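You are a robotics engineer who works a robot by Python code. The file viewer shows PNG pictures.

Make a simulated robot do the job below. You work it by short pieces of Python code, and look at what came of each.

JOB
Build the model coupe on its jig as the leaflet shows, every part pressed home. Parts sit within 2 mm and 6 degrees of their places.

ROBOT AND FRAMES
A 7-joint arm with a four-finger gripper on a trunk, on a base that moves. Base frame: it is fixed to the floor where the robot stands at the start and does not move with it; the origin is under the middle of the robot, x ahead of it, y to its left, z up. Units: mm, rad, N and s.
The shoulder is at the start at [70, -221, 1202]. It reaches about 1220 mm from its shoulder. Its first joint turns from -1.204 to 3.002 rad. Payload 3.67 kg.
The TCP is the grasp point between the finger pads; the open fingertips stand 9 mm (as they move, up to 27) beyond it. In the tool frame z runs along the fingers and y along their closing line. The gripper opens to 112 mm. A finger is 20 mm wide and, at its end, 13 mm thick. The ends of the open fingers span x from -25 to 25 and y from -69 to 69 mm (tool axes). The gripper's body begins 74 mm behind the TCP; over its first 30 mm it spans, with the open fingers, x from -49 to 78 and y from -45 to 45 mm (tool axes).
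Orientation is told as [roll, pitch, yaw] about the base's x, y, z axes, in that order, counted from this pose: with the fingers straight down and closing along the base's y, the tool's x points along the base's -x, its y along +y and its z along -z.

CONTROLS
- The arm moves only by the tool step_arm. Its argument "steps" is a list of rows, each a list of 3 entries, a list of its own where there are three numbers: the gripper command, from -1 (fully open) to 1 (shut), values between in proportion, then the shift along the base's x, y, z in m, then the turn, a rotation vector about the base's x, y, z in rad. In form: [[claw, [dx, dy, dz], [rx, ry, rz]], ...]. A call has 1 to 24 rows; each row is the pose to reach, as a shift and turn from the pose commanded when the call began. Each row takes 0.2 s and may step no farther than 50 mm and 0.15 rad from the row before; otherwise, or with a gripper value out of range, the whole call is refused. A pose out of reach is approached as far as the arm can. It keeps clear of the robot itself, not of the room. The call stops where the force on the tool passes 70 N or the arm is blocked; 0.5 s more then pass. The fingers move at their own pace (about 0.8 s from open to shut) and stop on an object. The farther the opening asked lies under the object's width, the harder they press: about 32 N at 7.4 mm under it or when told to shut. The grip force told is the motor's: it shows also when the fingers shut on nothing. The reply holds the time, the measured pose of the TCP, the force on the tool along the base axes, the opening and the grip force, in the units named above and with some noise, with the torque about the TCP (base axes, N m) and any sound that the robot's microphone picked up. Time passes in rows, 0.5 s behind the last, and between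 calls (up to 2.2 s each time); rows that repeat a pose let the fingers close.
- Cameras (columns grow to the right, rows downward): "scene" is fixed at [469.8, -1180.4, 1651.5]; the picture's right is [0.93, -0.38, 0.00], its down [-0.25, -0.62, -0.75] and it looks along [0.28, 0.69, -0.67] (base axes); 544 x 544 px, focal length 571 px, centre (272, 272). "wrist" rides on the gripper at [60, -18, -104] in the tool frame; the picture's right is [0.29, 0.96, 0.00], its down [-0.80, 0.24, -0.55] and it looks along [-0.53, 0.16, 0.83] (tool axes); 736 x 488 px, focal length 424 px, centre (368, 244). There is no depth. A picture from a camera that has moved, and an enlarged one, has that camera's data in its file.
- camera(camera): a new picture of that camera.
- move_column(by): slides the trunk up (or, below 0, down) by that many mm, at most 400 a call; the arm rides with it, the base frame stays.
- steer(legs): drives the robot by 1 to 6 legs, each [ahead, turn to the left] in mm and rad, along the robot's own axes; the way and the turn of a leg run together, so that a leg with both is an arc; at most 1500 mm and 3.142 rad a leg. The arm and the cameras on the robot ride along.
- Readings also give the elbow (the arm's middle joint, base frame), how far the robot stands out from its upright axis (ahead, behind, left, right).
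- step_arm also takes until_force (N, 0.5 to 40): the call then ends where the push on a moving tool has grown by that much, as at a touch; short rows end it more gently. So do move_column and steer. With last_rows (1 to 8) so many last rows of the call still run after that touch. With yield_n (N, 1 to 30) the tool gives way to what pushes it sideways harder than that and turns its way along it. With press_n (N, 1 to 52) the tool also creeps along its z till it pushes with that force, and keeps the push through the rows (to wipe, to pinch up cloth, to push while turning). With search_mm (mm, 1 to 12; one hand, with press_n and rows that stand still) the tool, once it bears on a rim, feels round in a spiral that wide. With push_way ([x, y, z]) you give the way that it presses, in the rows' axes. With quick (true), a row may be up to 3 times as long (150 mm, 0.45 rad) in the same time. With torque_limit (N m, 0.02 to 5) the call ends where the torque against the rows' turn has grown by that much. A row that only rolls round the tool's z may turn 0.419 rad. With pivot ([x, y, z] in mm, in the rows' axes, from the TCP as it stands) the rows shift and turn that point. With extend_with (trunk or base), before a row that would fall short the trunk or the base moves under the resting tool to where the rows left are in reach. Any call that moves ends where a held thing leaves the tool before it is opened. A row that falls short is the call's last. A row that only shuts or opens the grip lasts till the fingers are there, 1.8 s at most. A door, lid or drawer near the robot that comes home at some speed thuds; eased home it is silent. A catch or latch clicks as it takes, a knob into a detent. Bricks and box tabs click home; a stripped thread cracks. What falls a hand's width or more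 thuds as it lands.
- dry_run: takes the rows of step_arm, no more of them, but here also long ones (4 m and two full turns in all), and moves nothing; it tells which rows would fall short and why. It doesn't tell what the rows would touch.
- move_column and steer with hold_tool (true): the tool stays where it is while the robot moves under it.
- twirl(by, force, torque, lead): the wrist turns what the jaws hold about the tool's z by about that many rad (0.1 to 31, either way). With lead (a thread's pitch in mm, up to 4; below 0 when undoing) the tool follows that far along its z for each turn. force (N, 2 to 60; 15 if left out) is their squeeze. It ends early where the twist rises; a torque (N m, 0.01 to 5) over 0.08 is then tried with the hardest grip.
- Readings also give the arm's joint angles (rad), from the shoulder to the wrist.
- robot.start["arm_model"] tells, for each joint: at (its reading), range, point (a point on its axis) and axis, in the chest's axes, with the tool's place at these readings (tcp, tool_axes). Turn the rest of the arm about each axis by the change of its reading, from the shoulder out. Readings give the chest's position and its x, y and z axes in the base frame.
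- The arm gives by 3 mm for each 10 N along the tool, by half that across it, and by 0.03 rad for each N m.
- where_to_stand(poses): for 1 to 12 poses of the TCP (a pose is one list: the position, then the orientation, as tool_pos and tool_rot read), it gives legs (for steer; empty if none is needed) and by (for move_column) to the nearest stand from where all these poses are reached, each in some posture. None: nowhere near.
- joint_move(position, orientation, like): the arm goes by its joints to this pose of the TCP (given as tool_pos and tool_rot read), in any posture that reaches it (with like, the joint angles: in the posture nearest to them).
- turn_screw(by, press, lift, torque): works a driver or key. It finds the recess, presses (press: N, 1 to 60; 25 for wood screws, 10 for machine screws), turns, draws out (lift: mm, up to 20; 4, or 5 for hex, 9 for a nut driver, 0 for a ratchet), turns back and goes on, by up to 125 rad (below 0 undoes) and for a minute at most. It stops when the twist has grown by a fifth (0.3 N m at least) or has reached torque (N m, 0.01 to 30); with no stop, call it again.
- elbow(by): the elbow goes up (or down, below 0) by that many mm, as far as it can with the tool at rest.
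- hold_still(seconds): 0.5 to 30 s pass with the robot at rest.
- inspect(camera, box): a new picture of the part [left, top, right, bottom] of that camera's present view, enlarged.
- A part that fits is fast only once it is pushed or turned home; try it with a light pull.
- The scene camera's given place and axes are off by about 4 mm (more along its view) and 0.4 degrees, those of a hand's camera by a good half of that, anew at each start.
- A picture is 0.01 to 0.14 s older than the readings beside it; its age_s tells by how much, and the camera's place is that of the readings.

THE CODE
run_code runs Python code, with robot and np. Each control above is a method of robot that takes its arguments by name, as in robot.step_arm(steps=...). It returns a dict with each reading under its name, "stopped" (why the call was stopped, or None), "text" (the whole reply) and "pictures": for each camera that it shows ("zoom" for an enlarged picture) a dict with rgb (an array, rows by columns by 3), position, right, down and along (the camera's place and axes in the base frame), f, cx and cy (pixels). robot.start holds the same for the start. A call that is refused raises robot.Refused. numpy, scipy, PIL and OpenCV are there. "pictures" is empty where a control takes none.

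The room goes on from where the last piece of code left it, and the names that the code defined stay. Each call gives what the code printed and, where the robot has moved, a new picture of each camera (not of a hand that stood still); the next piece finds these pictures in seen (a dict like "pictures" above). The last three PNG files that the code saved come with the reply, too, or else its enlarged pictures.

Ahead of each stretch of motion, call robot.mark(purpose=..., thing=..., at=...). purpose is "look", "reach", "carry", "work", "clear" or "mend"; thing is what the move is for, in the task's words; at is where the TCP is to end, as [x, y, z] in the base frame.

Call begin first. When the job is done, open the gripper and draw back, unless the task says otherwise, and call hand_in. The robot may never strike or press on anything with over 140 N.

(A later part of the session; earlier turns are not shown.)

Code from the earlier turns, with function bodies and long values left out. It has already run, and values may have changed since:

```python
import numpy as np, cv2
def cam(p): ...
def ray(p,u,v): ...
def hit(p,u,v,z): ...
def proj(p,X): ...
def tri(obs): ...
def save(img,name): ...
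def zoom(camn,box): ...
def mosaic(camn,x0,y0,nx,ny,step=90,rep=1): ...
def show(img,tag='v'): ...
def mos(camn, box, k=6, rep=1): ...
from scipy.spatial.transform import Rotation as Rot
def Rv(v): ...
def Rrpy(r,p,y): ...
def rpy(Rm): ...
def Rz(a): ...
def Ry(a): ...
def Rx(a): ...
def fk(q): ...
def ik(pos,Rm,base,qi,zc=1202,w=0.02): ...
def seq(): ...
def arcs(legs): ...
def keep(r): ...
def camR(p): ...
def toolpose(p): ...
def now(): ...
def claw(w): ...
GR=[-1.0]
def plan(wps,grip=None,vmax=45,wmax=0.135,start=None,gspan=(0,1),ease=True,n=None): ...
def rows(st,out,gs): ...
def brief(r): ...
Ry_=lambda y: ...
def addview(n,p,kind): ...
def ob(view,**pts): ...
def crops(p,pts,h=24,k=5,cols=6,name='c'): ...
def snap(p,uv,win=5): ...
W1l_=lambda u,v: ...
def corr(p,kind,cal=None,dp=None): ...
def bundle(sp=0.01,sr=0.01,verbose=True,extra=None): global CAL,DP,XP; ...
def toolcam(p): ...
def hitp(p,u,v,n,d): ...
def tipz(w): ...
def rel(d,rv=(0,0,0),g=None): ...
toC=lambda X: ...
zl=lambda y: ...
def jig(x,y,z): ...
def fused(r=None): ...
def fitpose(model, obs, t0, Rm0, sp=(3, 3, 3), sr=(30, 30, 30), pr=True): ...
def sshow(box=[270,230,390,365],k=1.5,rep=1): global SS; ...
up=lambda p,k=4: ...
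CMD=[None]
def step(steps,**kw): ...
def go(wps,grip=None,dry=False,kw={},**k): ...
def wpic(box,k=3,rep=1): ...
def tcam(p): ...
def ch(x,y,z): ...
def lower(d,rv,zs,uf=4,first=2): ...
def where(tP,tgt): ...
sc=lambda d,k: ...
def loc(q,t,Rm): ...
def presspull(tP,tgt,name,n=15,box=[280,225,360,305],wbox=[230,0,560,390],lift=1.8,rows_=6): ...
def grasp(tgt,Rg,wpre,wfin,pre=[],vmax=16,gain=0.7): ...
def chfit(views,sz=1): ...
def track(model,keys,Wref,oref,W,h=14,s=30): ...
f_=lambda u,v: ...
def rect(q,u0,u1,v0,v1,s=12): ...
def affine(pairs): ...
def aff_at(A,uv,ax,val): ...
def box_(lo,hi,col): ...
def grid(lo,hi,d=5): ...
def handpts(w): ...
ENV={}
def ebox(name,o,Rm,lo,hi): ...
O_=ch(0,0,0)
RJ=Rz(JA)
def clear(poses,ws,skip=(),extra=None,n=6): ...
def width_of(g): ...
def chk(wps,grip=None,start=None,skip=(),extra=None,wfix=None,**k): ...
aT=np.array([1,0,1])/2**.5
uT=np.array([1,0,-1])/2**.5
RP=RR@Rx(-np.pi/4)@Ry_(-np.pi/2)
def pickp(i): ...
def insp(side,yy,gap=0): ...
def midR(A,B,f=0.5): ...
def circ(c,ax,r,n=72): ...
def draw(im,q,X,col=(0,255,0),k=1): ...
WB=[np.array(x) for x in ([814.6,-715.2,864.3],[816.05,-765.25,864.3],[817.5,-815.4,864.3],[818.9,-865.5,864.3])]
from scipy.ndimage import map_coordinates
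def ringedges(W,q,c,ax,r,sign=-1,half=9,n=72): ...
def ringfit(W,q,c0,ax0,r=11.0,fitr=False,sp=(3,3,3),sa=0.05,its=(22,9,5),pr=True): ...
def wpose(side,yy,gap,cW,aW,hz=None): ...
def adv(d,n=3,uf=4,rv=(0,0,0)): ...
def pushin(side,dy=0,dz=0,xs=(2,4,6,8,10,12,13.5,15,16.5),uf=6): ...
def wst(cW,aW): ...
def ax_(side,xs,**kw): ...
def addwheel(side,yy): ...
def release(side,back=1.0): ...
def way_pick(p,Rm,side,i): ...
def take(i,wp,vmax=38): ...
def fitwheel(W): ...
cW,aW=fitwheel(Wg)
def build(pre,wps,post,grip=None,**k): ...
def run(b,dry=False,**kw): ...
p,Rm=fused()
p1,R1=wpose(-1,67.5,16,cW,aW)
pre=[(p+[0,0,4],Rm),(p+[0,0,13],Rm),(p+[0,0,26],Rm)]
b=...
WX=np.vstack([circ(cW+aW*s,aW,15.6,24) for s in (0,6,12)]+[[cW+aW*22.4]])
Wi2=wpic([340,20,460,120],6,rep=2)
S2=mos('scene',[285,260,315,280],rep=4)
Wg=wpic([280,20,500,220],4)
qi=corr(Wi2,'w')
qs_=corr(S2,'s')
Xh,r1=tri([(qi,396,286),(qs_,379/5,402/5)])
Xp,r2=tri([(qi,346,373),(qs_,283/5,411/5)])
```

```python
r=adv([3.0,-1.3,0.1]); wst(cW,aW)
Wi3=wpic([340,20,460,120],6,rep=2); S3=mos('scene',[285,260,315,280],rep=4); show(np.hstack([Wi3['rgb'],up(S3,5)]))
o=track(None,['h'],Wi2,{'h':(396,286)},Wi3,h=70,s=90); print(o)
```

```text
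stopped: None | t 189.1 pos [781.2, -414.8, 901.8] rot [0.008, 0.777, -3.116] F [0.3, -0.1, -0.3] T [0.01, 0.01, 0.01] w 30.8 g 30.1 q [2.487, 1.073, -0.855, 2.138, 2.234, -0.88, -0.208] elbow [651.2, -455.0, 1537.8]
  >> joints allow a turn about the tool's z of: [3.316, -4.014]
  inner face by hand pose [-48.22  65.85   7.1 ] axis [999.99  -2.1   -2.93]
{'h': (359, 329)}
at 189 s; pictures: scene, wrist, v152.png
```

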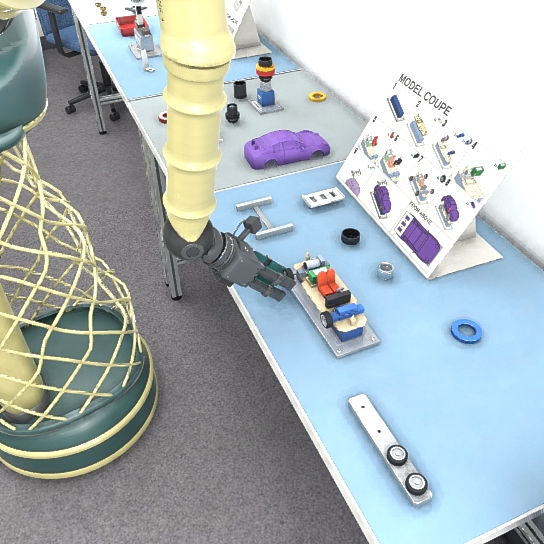

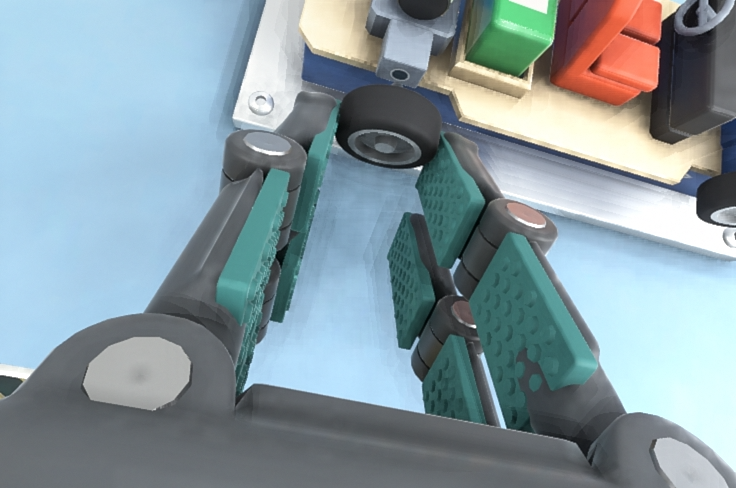

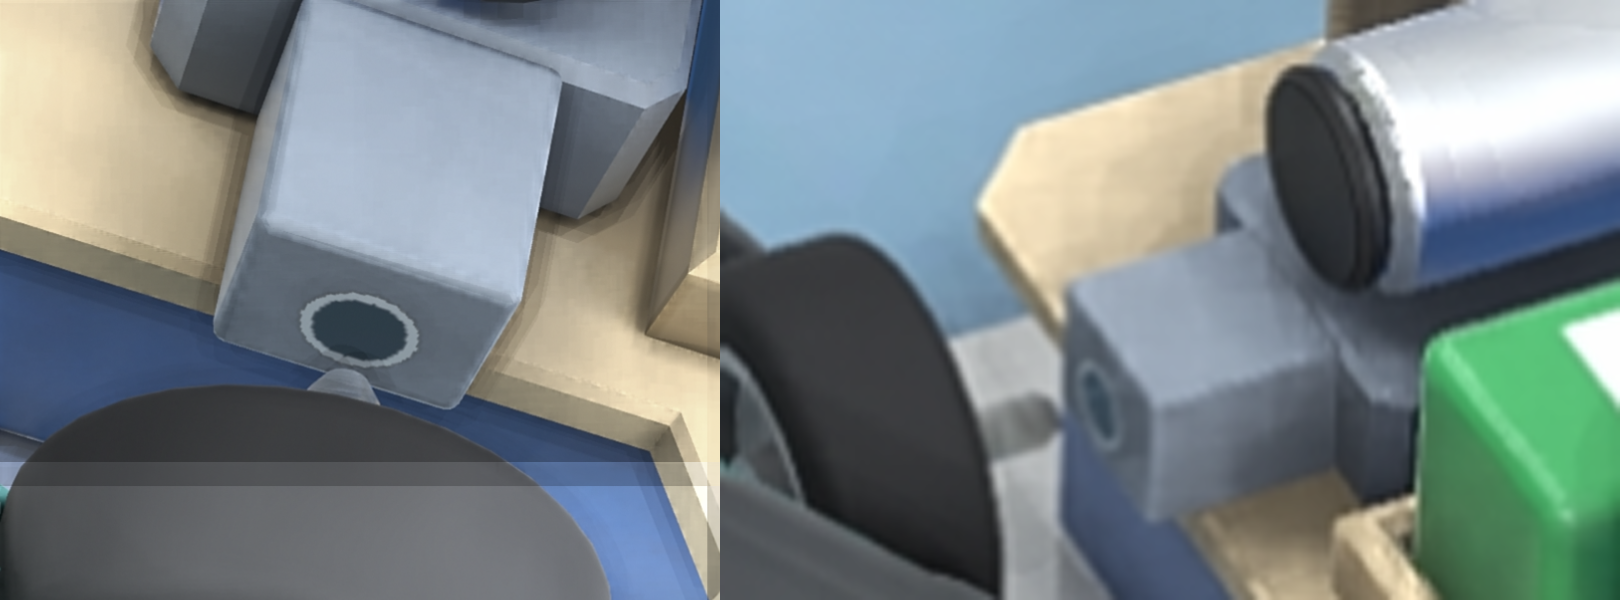

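```python
def seatwheel(side,yy,dy=0,dz=0,box=[280,250,340,300]):
    robot.mark(purpose='work',thing='wheel',at=[*map(float,wpose(side,yy,0,cW,aW)[0])])
    r=pushin(side,dy,dz); wst(cW,aW)
    if 'snap' not in r['text']: return False
    F=abs(r['force'][0]); x=min(3.5,max(0.5,(9.5-F)*0.5))
    r=ax_(side,[x/2,x,x]); wst(cW,aW); F=abs(r['force'][0])
    Wa=wpic([260,0,520,200],3); Sa=mos('scene',box,rep=2)
    x=F*0.5+3.0
    r=ax_(side,[-x/3,-2*x/3,-x,-x]); wst(cW,aW)
    Wb=wpic([260,0,520,200],3); Sb=mos('scene',box,rep=2); show(np.hstack([Wa['rgb'],Wb['rgb']])); show(np.hstack([up(Sa,2),up(Sb,2)])); return True
print(seatwheel(-1,66.4,0,0))
```

```text
stopped: stopped in row 9: the force on the tool changed by as much as was asked; the commanded pose now lies on the row's line, as far along as the tool got | t 191.7 pos [794.1, -413.8, 901.0] rot [0.007, 0.773, -3.118] F [-3.2, -1.7, -1.5] T [-0.02, 0.1, -0.01] w 30.8 g 29.9 q [2.484, 1.066, -0.827, 2.124, 2.251, -0.852, -0.206] elbow [653.0, -455.6, 1539.5]
  >> joints allow a turn about the tool's z of: [3.316, -4.014]
  >> heard: snap
  >> stopped in row 9: the force on the tool changed by as much as was asked; the commanded pose now lies on the row's line, as far along as the tool got
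  inner face by hand pose [-34.25  66.42   6.97] axis [999.97  -2.5   -6.73]
  stopped: None | t 192.3 pos [794.2, -414.0, 901.3] rot [0.007, 0.771, -3.116] F [-8.6, -1.3, -1.2] T [0.03, 0.13, 0.11] w 30.8 g 29.6 q [2.484, 1.065, -0.827, 2.122, 2.25, -0.848, -0.204] elbow [653.0, -455.6, 1539.5]
  >> joints allow a turn about the tool's z of: [3.316, -4.014]
  inner face by hand pose [-35.01  65.66   7.11] axis [999.96  -0.91  -9.43]
  stopped: None | t 193.4 pos [791.7, -412.4, 901.0] rot [0.01, 0.776, -3.118] F [1.2, 0.6, -0.8] T [0.02, 0.04, -0.02] w 30.8 g 30.1 q [2.484, 1.068, -0.834, 2.128, 2.248, -0.862, -0.206] elbow [654.5, -452.6, 1538.6]
  >> joints allow a turn about the tool's z of: [3.316, -4.014]
  >> heard: pop
  inner face by hand pose [-37.75  67.1    7.1 ] axis [999.98  -4.25  -3.92]
True
at 193 s; pictures: scene, wrist, v153.png, v154.png
```

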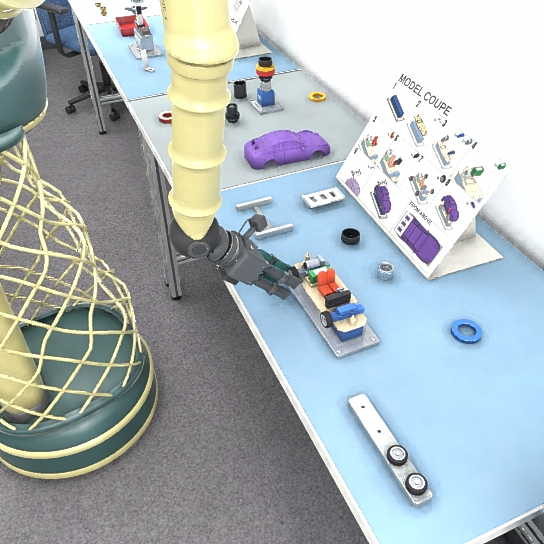

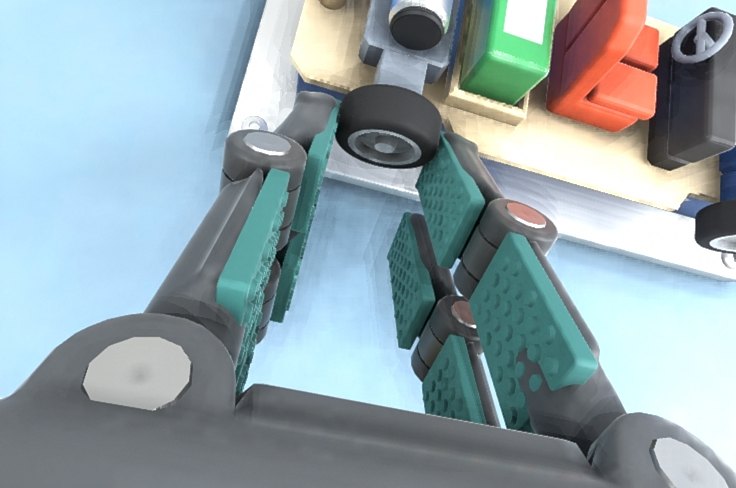

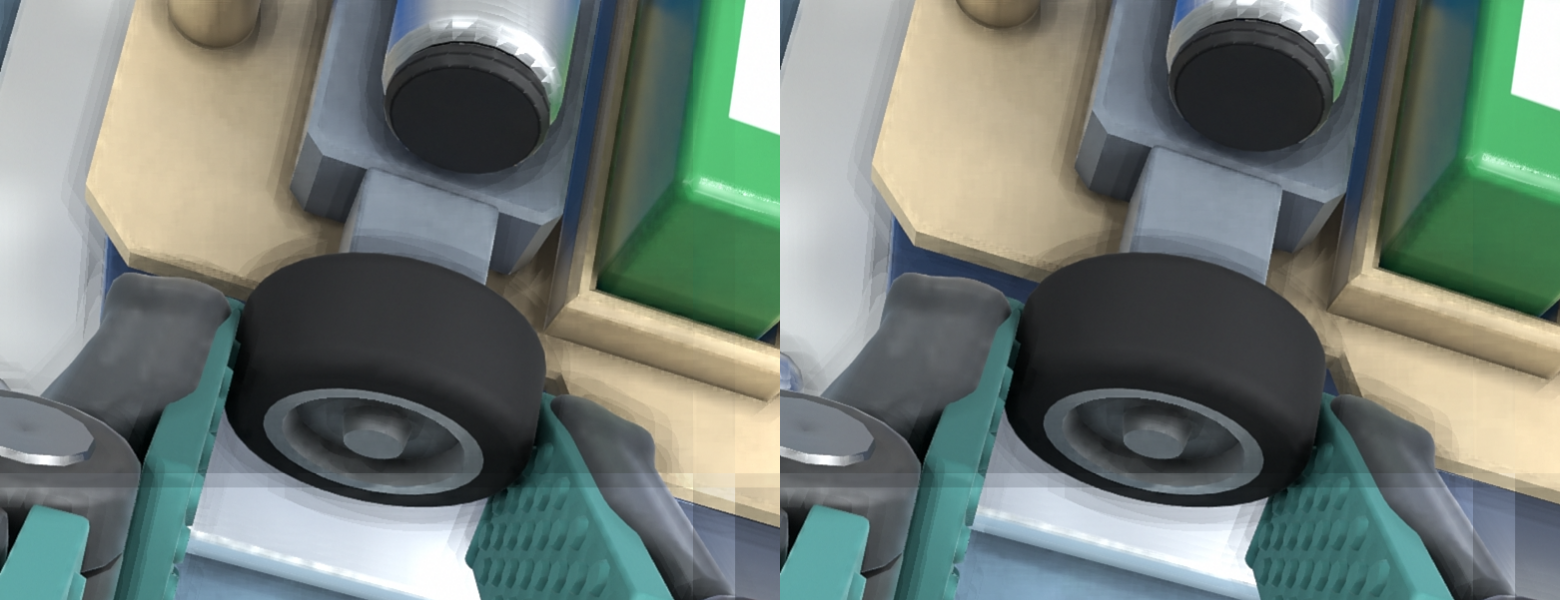

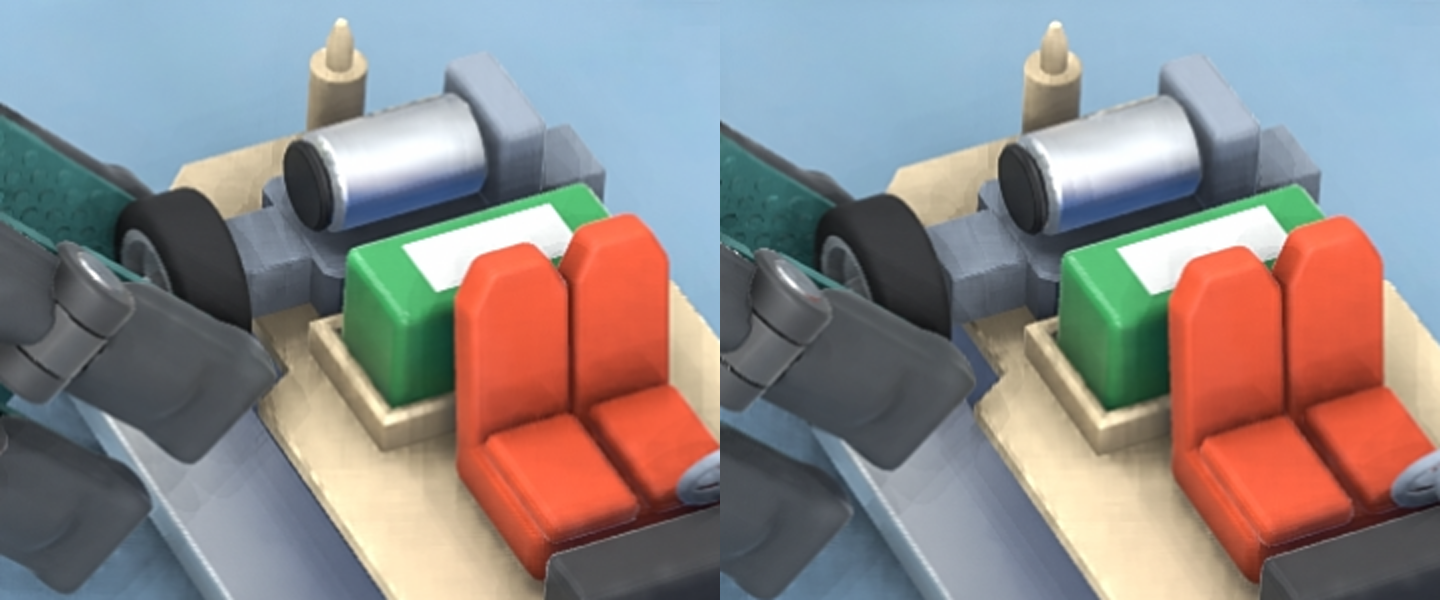

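```python
robot.mark(purpose='mend',thing='wheel',at=[*map(float,wpose(-1,66.4,0,cW,aW)[0])])
r=ax_(-1,[-3,-6,-8]); wst(cW,aW)
r=pushin(-1,-0.3,0,xs=(2.5,5,7.5,9.5,11,12,13,14,15),uf=6); wst(cW,aW)
Wa=wpic([260,0,520,200],3); show(Wa['rgb'])
```

```text
stopped: None | t 194.5 pos [782.0, -413.1, 899.8] rot [0.008, 0.776, -3.118] F [-0.7, -0.2, -0.3] T [-0.02, -0.04, -0.01] w 30.8 g 30.0 q [2.482, 1.07, -0.85, 2.135, 2.236, -0.878, -0.204] elbow [652.6, -456.6, 1537.8]
  >> joints allow a turn about the tool's z of: [3.316, -4.014]
  inner face by hand pose [-46.15  66.43   6.73] axis [999.99  -3.58  -3.79]
  stopped: stopped in row 9: the force on the tool changed by as much as was asked; the commanded pose now lies on the row's line, as far along as the tool got | t 197.0 pos [794.6, -413.1, 901.5] rot [0.007, 0.771, -3.113] F [-2.0, 0.6, -0.8] T [-0.01, 0.02, 0.01] w 30.8 g 30.0 q [2.48, 1.065, -0.829, 2.122, 2.243, -0.852, -0.197] elbow [654.6, -455.7, 1541.4]
  >> joints allow a turn about the tool's z of: [3.316, -4.014]
  >> heard: snap
  >> stopped in row 9: the force on the tool changed by as much as was asked; the commanded pose now lies on the row's line, as far along as the tool got
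  inner face by hand pose [-34.46  66.35   7.44] axis [999.96   2.64  -8.15]
at 197 s; pictures: scene, wrist, v155.png
```

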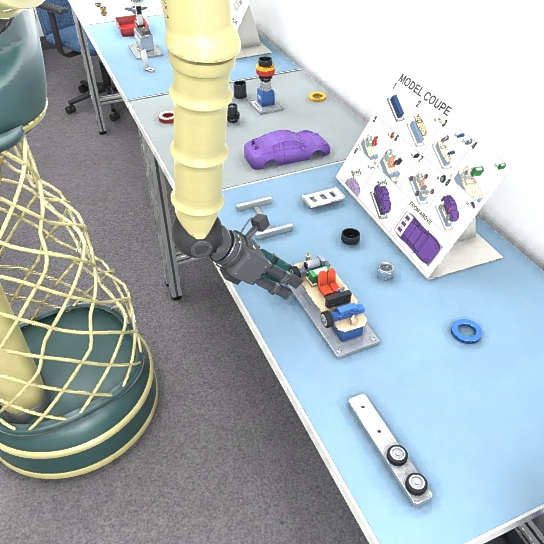

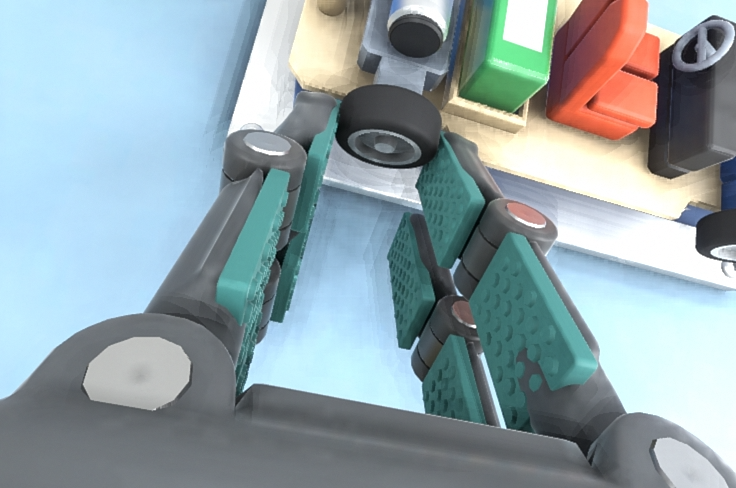

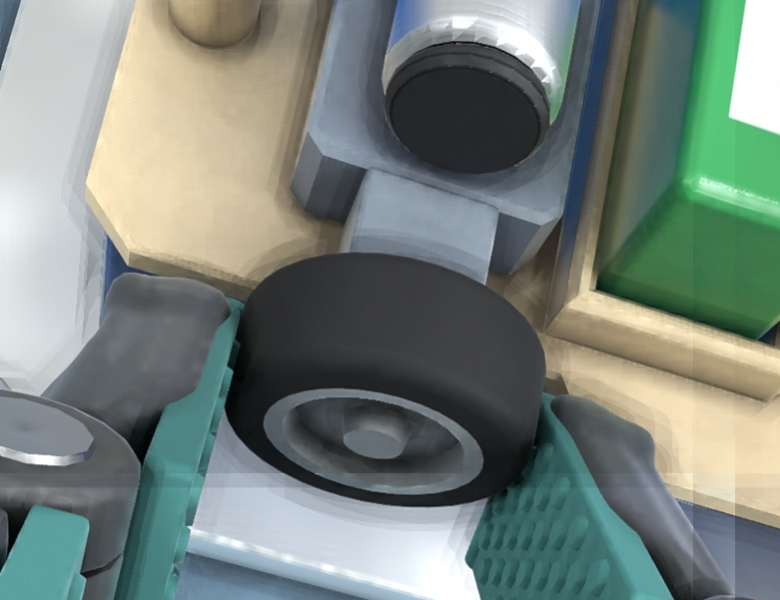

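```python
robot.mark(purpose='work',thing='wheel',at=[*map(float,wpose(-1,66.4,0,cW,aW)[0])])
r=ax_(-1,[1.8,3.5,3.5,3.5]); wst(cW,aW)
Wa=wpic([260,0,520,200],3); Sa=mos('scene',[280,250,340,300],rep=2)
r=ax_(-1,[-2,-4,-5.2,-5.2,-5.2]); wst(cW,aW)
Wb=wpic([260,0,520,200],3); Sb=mos('scene',[280,250,340,300],rep=2); show(np.hstack([Wa['rgb'],Wb['rgb']])); show(np.hstack([up(Sa,2),up(Sb,2)]))
```

```text
stopped: None | t 197.8 pos [795.4, -412.8, 901.9] rot [0.007, 0.767, -3.113] F [-8.3, 0.8, -1.5] T [-0.03, 0.09, 0.06] w 30.8 g 29.6 q [2.478, 1.059, -0.826, 2.122, 2.246, -0.845, -0.197] elbow [658.7, -451.4, 1540.3]
  >> mean force: [-8.11, 0.75, -1.24]
  >> joints allow a turn about the tool's z of: [3.316, -4.014]
  inner face by hand pose [-33.7   66.98   7.62] axis [999.91   1.38 -13.11]
  stopped: None | t 198.9 pos [795.1, -413.0, 901.5] rot [0.005, 0.772, -3.113] F [-0.2, 0.2, -2.7] T [-0.03, 0.08, 0.03] w 30.8 g 29.9 q [2.478, 1.063, -0.829, 2.124, 2.243, -0.852, -0.197] elbow [656.9, -454.5, 1540.2]
  >> mean force: [-0.23, -0.06, -1.67]
  >> joints allow a turn about the tool's z of: [3.316, -4.014]
  inner face by hand pose [-34.41  66.16   7.34] axis [999.96   2.05  -8.74]
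at 199 s; pictures: scene, wrist, v156.png, v157.png
```

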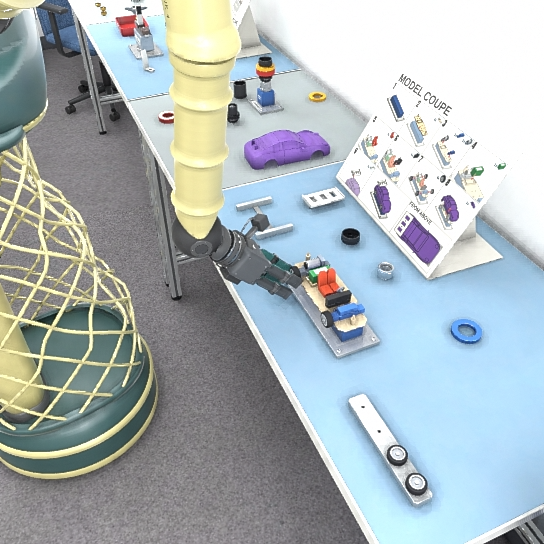

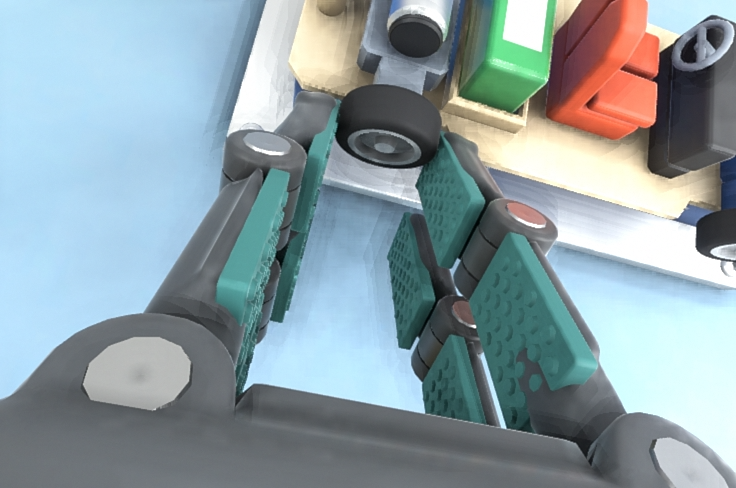

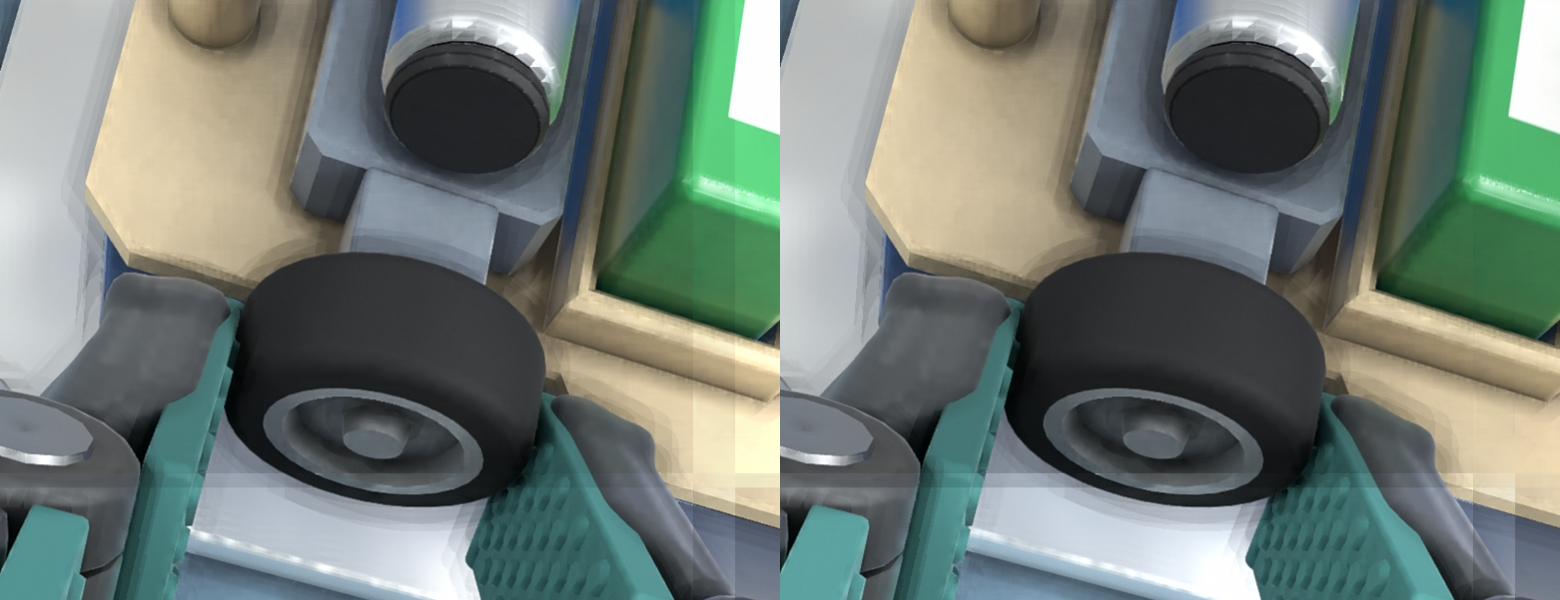

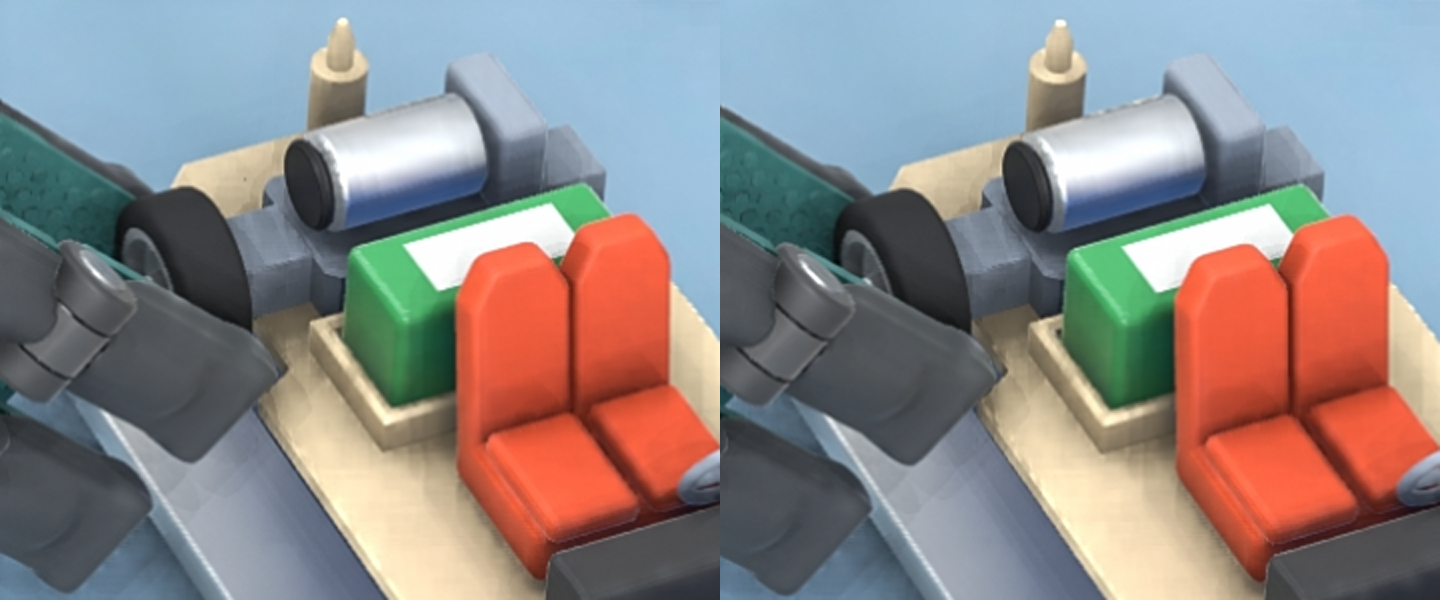

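```python
r=step([rel(RJ@np.array([-x,0,-0.4*x])) for x in (0.5,1.0,1.5,1.5,1.5)]); wst(cW,aW)
Wb=wpic([260,0,520,200],3); Sb=mos('scene',[280,250,340,300],rep=2); show(np.hstack([Wa['rgb'],Wb['rgb']])); show(np.hstack([up(Sa,2),up(Sb,2)]))
def shift(A,B,box):
    l,t,r_,b=box; a=cv2.cvtColor(A['rgb'],cv2.COLOR_RGB2GRAY).astype(np.float32)[t:b,l:r_]; c=cv2.cvtColor(B['rgb'],cv2.COLOR_RGB2GRAY).astype(np.float32)[t:b,l:r_]
    return np.round(cv2.phaseCorrelate(a,c,cv2.createHanningWindow(a.shape[::-1],cv2.CV_32F))[0],2)
print('car in wrist picture',shift(Wa,Wb,(280,0,580,230)),'car in scene',shift(Sa,Sb,(130,0,330,130)))
```

```text
stopped: None | t 200.0 pos [793.8, -413.6, 900.4] rot [0.009, 0.777, -3.114] F [3.0, -0.4, 1.0] T [0.02, -0.06, 0.03] w 30.8 g 29.6 q [2.478, 1.068, -0.829, 2.122, 2.241, -0.859, -0.199] elbow [653.2, -451.0, 1539.4]
  >> mean force: [2.96, 0.05, 0.29]
  >> joints allow a turn about the tool's z of: [3.316, -4.014]
  inner face by hand pose [-34.97  65.91   6.23] axis [1000.     -0.29   -3.11]
car in wrist picture [0.19 0.17] car in scene [-2.57  2.12]
at 200 s; pictures: scene, wrist, v158.png, v159.png
```

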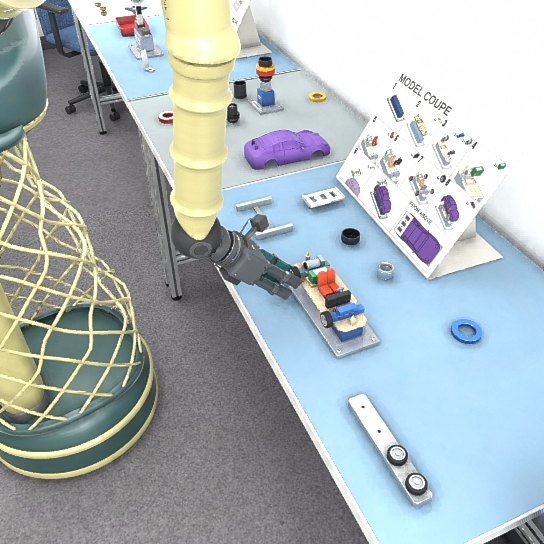

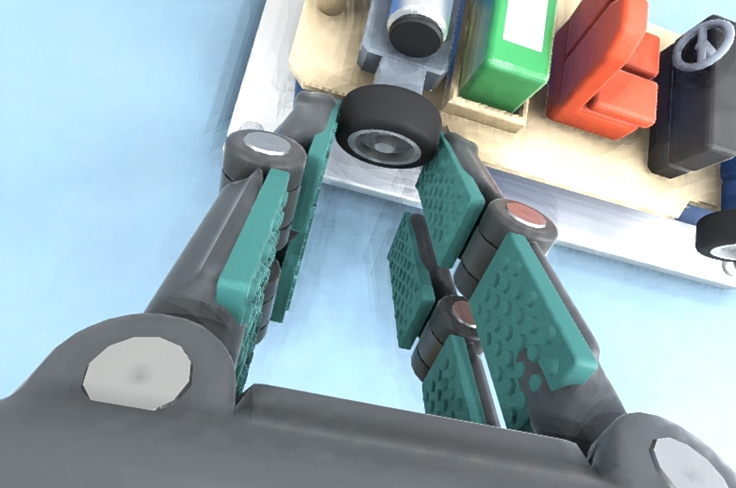

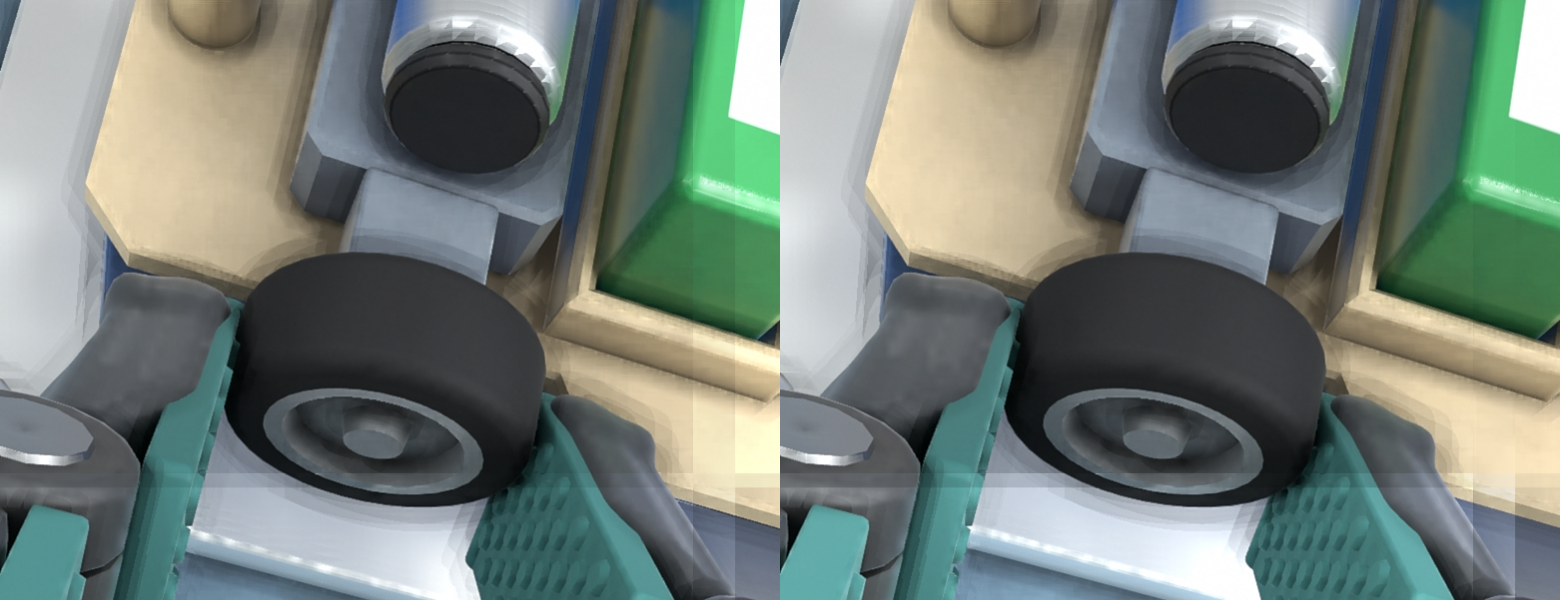

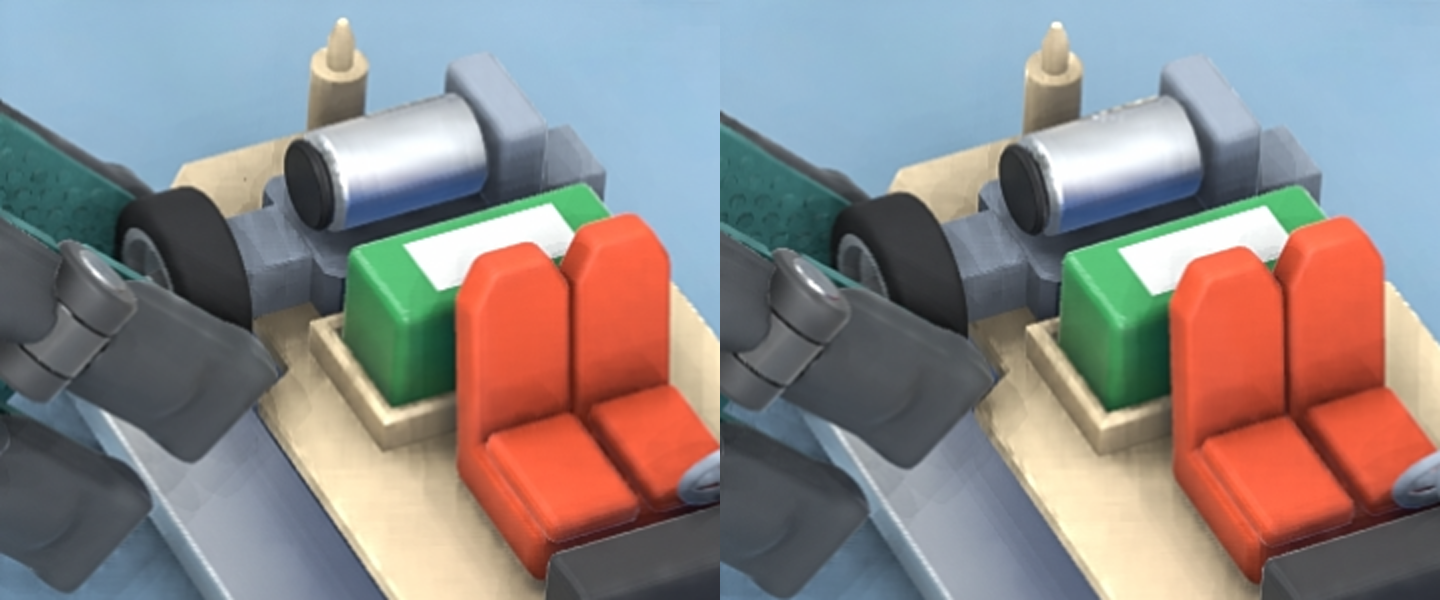

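```python
addwheel(-1,66.4)
p,Rm=fused()
def way2(p,Rm,i): return [(p+RJ@np.array([-24,-2,10]),Rm),(np.array([770,-620,950.]),midR(Rm,RP,0.5)),(pickp(i)+[-2,20,42],RP),(pickp(i)+[0,6,18],RP)]
wp=way2(p,Rm,2); chk(wp,wfix=43,start=(p,Rm),vmax=40); CMD[0]=(p,Rm); r=go(wp,dry=True,vmax=40)
if 'every row' in r['text']:
    p,Rm=release(-1,1.2)
    r=take(2,way2(p,Rm,2),vmax=40)
    Wg=wpic([280,20,500,220],4,rep=2); cW,aW=fitwheel(Wg); sshow([280,245,400,365],1.4)
```

```text
clearance [('w2', (9.6, 16)), ('wh-166', (15.5, 0)), ('rack', (21.9, 16)), ('table', (23.3, 0)), ('wh-1-67', (24.3, 4)), ('chW', (28.7, 0))]
17 rows: every row is in reach
  stopped: None | t 200.8 pos [792.2, -414.6, 901.1] rot [0.005, 0.776, -3.115] F [0.8, -0.2, 0.1] T [0.0, 0.02, 0.03] w 42.6 g 0.1 q [2.478, 1.068, -0.831, 2.122, 2.239, -0.86, -0.199] elbow [653.2, -451.0, 1539.4]
  >> joints allow a turn about the tool's z of: [3.316, -4.014]
  stopped: None | t 205.5 pos [817.1, -806.6, 922.4] rot [0.003, -0.784, -1.543] F [0.4, -0.6, -0.4] T [-0.01, 0.02, 0.01] w 42.6 g 0.1 q [1.504, 0.55, -1.018, 1.473, 2.215, -0.339, -0.801] elbow [876.0, -227.3, 1326.9]
  >> joints allow a turn about the tool's z of: [4.712, -3.665]
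  true [ 816.85 -806.99  922.34] [    3.1  -783.1 -1543.7] mrad; err [-0.65  2.48  2.91] [ 2.37 -2.12 -0.69]
  stopped: None | t 206.7 pos [818.5, -815.9, 899.3] rot [0.004, -0.778, -1.543] F [-0.9, -0.3, 1.0] T [0.01, -0.06, -0.02] w 42.6 g 0.0 q [1.47, 0.578, -0.981, 1.417, 2.206, -0.318, -0.785] elbow [869.8, -241.6, 1311.9]
  >> joints allow a turn about the tool's z of: [4.712, -3.665]
  true [ 818.26 -816.36  898.67] [    3.1  -778.3 -1542.2] mrad; err [ 0.75 -0.89 -2.76] [ 7.19 -1.96  0.71]
  stopped: None | t 208.8 pos [816.6, -812.4, 905.3] rot [0.001, -0.782, -1.542] F [1.2, 3.3, 7.7] T [0.06, 0.04, -0.05] w 30.5 g 29.7 q [1.477, 0.595, -0.967, 1.4, 2.176, -0.302, -0.777] elbow [866.4, -249.0, 1317.0]
  >> mean force: [0.62, 0.73, 3.8]
  >> joints allow a turn about the tool's z of: [4.712, -3.665]
  inner face in tool [26.3   0.73 30.01]
  ring n 22 rms 3.16 c [17.8   0.57 16.75] ax [0.763, -0.019, 0.646] r 11.0 tilt mrad [-82.9  20.1]
at 209 s; pictures: scene, wrist, v160.png
```

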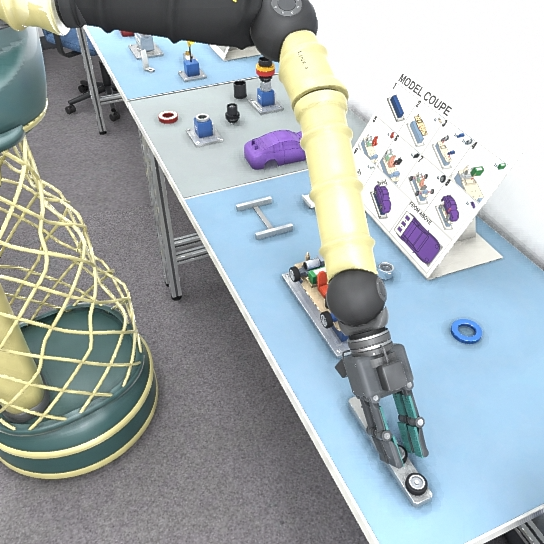

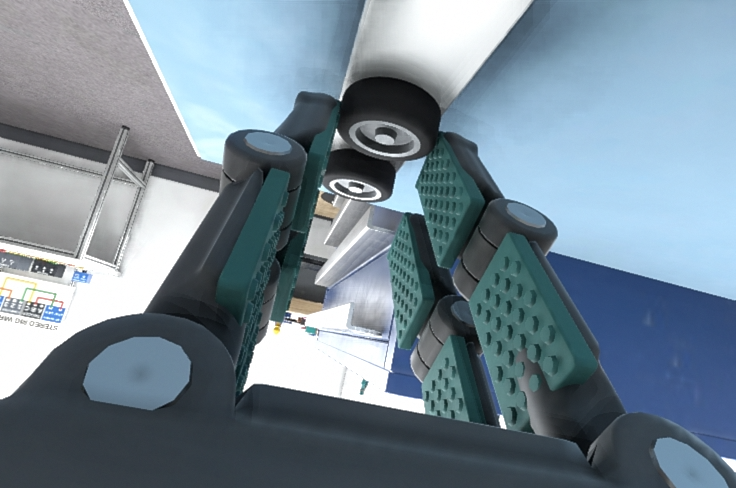

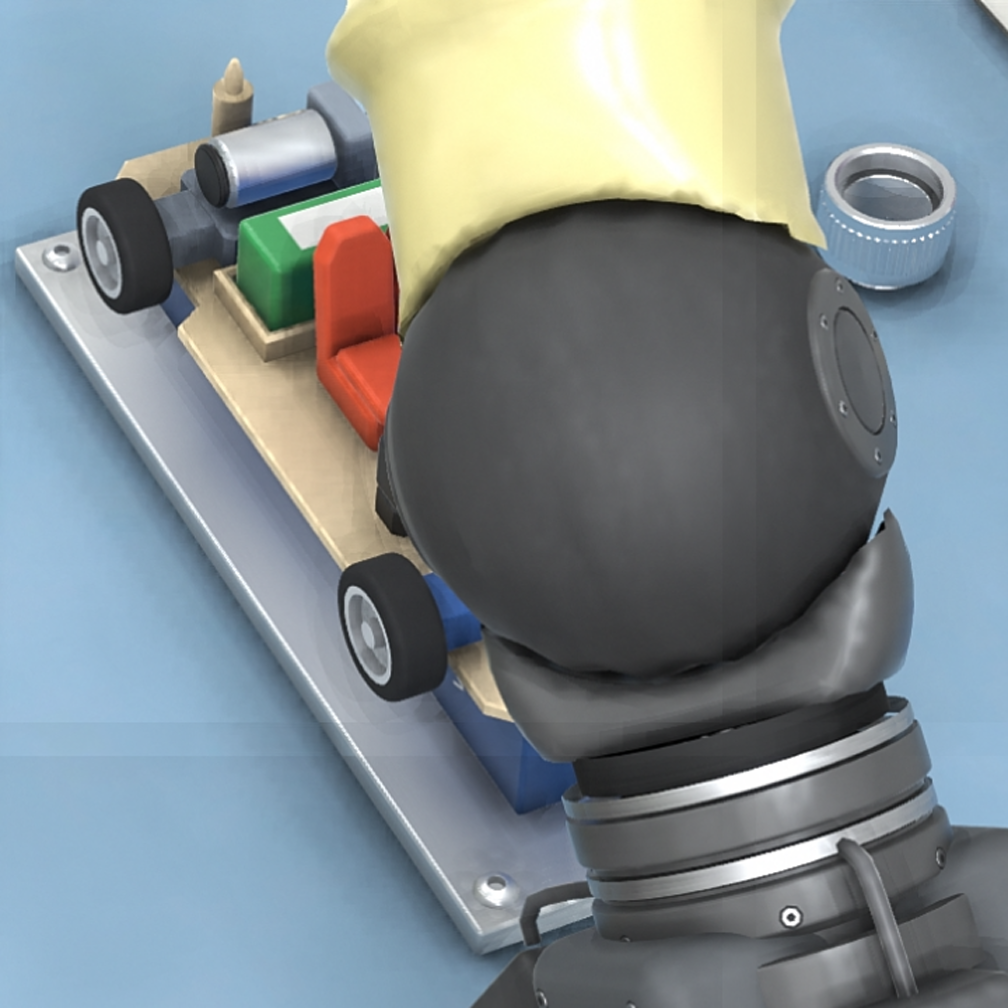

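```python
robot.mark(purpose='mend',thing='wheel',at=[*map(float,pickp(2))])
r=step([rel([0,0,0],g=claw(37)),rel([0,-0.4,0],g=claw(37)),rel([0,-0.4,0],g=claw(37))])
p,Rm=fused(); print('err',p-pickp(2),'inner face in tool',Rm.T@(WB[2]-p))
```

```text
stopped: None | t 211.4 pos [817.7, -817.0, 901.1] rot [0.0, -0.781, -1.541] F [-0.9, -0.9, -0.5] T [0.0, 0.01, -0.04] w 36.6 g 0.0 q [1.473, 0.588, -0.976, 1.407, 2.189, -0.309, -0.778] elbow [866.8, -247.0, 1310.6]
  >> joints allow a turn about the tool's z of: [4.712, -3.665]
err [ 0.33 -1.08 -0.79] inner face in tool [26.39 -0.28 25.  ]
at 211 s; pictures: scene, wrist
```

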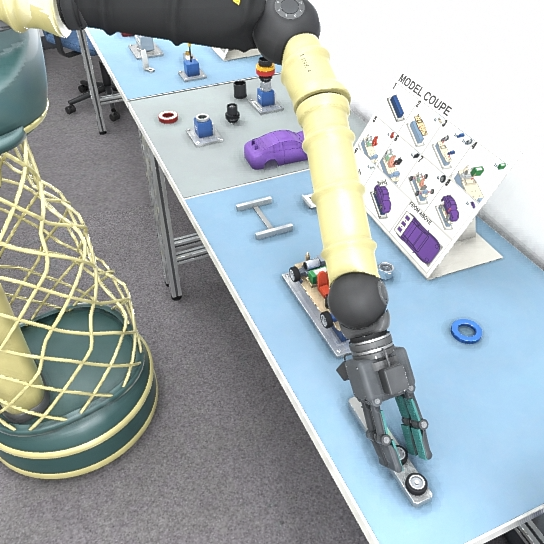

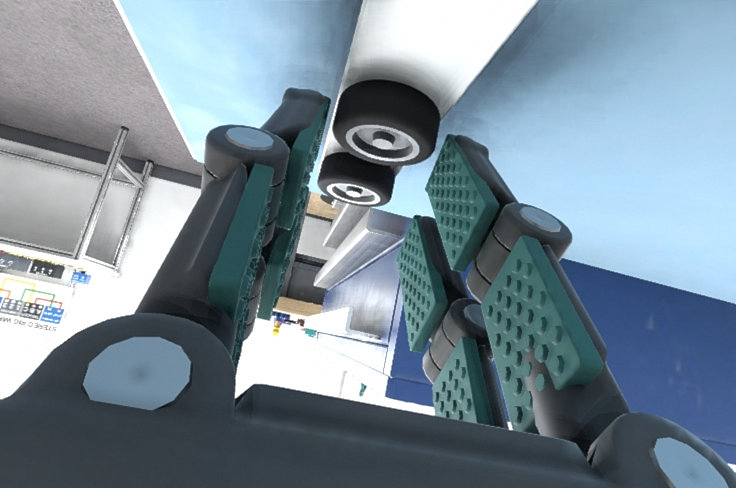

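```python
Wg=wpic([280,20,500,220],4,rep=2); qt=toolcam(Wg)
def fitwheel(W,guess=None):
    qt=toolcam(W); best=None
    g=cv2.GaussianBlur(W['rgb'].astype(np.float32).mean(2),(0,0),1.5)
    for da in np.arange(-3,7,0.5):
        for du in np.arange(-4,4.1,1):
            for dy in np.arange(-2,2.1,0.5):
                c=np.array([17.5,0.85+dy,17.1])+da*aT+du*uT
                U=proj(qt,circ(c,aT,10.2,24)); V=proj(qt,circ(c,aT,12.2,24))
                s=map_coordinates(g,[U[:,1],U[:,0]],order=1).mean()-map_coordinates(g,[V[:,1],V[:,0]],order=1).mean()-0.3*du**2
                if best is None or s>best[0]: best=(s,c)
    c,a=ringfit(W,qt,best[1],aT,r=11.0,sp=(2,2,2),its=(12,7,5)); print('  inner face',c+12*a); return c,a
cW,aW=fitwheel(Wg); show(Wg['rgb']); print(now()[0]-pickp(2))
```

```text
ring n 72 rms 0.3 c [18.57 -0.16 16.24] ax [0.708, -0.002, 0.706] r 11.0 tilt mrad [-0.9  1.7]
  inner face [27.07 -0.18 24.72]
[ 0.47 -0.63 -1.26]
at 211 s; pictures: v161.png
```

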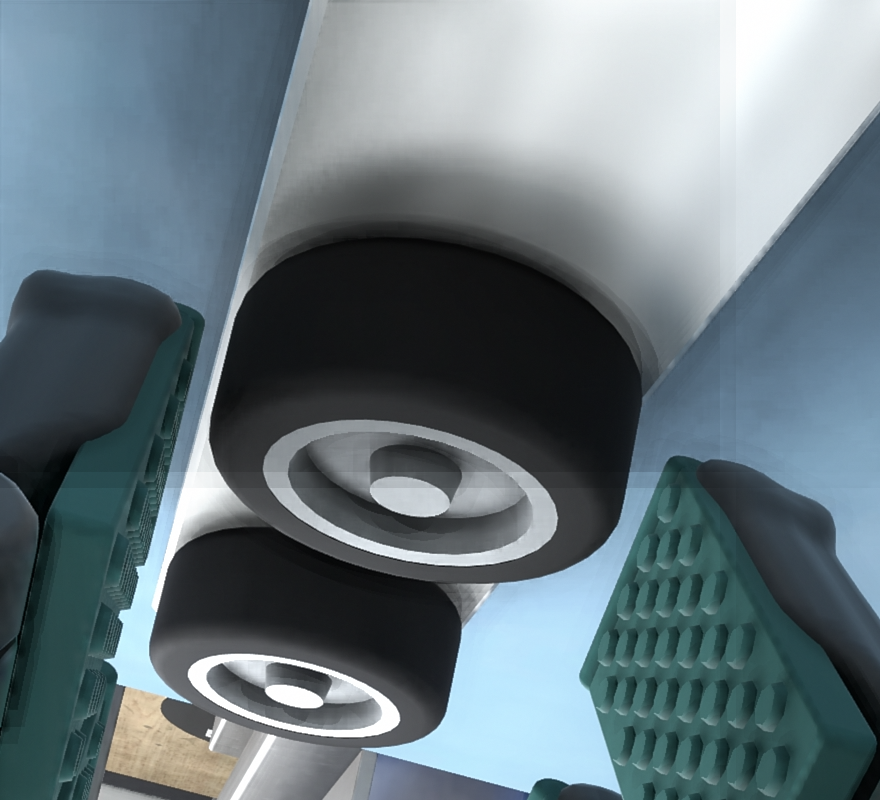

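```python
r=step([rel([0,0,0],g=claw(28)),rel([0,0,0],g=claw(21)),rel([0,0,0],g=claw(21))])
Wg=wpic([280,20,500,220],4,rep=2); cW,aW=fitwheel(Wg); show(Wg['rgb'])
ENV.pop('w2',None); HZ=6.6
def way_far(yy):
    p,Rm=fused(); CMD[0]=(p,Rm); p1,R1=wpose(1,yy,16,cW,aW)
    pre=[(p+[0,0,4],Rm),(p+[0,0,13],Rm),(p+[0,0,26],Rm)]
    mid=np.array([950,(p[1]+p1[1])/2,955.])
    return build(pre,[(p+[14,22,50],midR(Rm,R1,0.12)),(mid,midR(Rm,R1,0.62)),(wpose(1,yy,36,cW,aW)[0]+[0,-12,12],R1)],[(wpose(1,yy,24,cW,aW)[0]+[0,-2,2],R1),(wpose(1,yy,18,cW,aW)[0],R1),(p1,R1)],vmax=42)
b=way_far(66.5)
WX=np.vstack([circ(cW+aW*s,aW,15.6,24) for s in (0,6,12)]+[[cW+aW*22.4]])
clear(b[1][2:],[31]*len(b[1]),extra=WX,n=12); run(b,dry=True)
```

```text
stopped: None | t 212.6 pos [818.3, -816.7, 902.4] rot [0.004, -0.795, -1.544] F [-0.1, -2.6, 1.0] T [-0.07, -0.01, -0.04] w 30.9 g 29.9 q [1.454, 0.581, -0.979, 1.403, 2.215, -0.312, -0.782] elbow [866.7, -245.8, 1303.7]
  >> mean force: [-0.14, -0.65, 0.41]
  >> joints allow a turn about the tool's z of: [4.712, -3.665]
  ring n 72 rms 0.31 c [19.04  0.64 16.28] ax [0.712, 0.005, 0.702] r 11.0 tilt mrad [-7.  -4.5]
  inner face [27.58  0.69 24.7 ]
  clearance [('rax', (6.0, 19)), ('chN', (11.8, 19)), ('table', (12.9, 19)), ('chW', (15.0, 19)), ('motor', (15.6, 19)), ('ring', (15.8, 16)), ('rack', (16.1, 0)), ('block', (20.8, 19)), ('batt', (21.7, 19)), ('leaflet', (23.2, 16)), ('w3', (23.8, 0)), ('plate', (25.9, 19))]
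22 rows: every row is in reach
at 213 s; pictures: scene, wrist, v162.png
```

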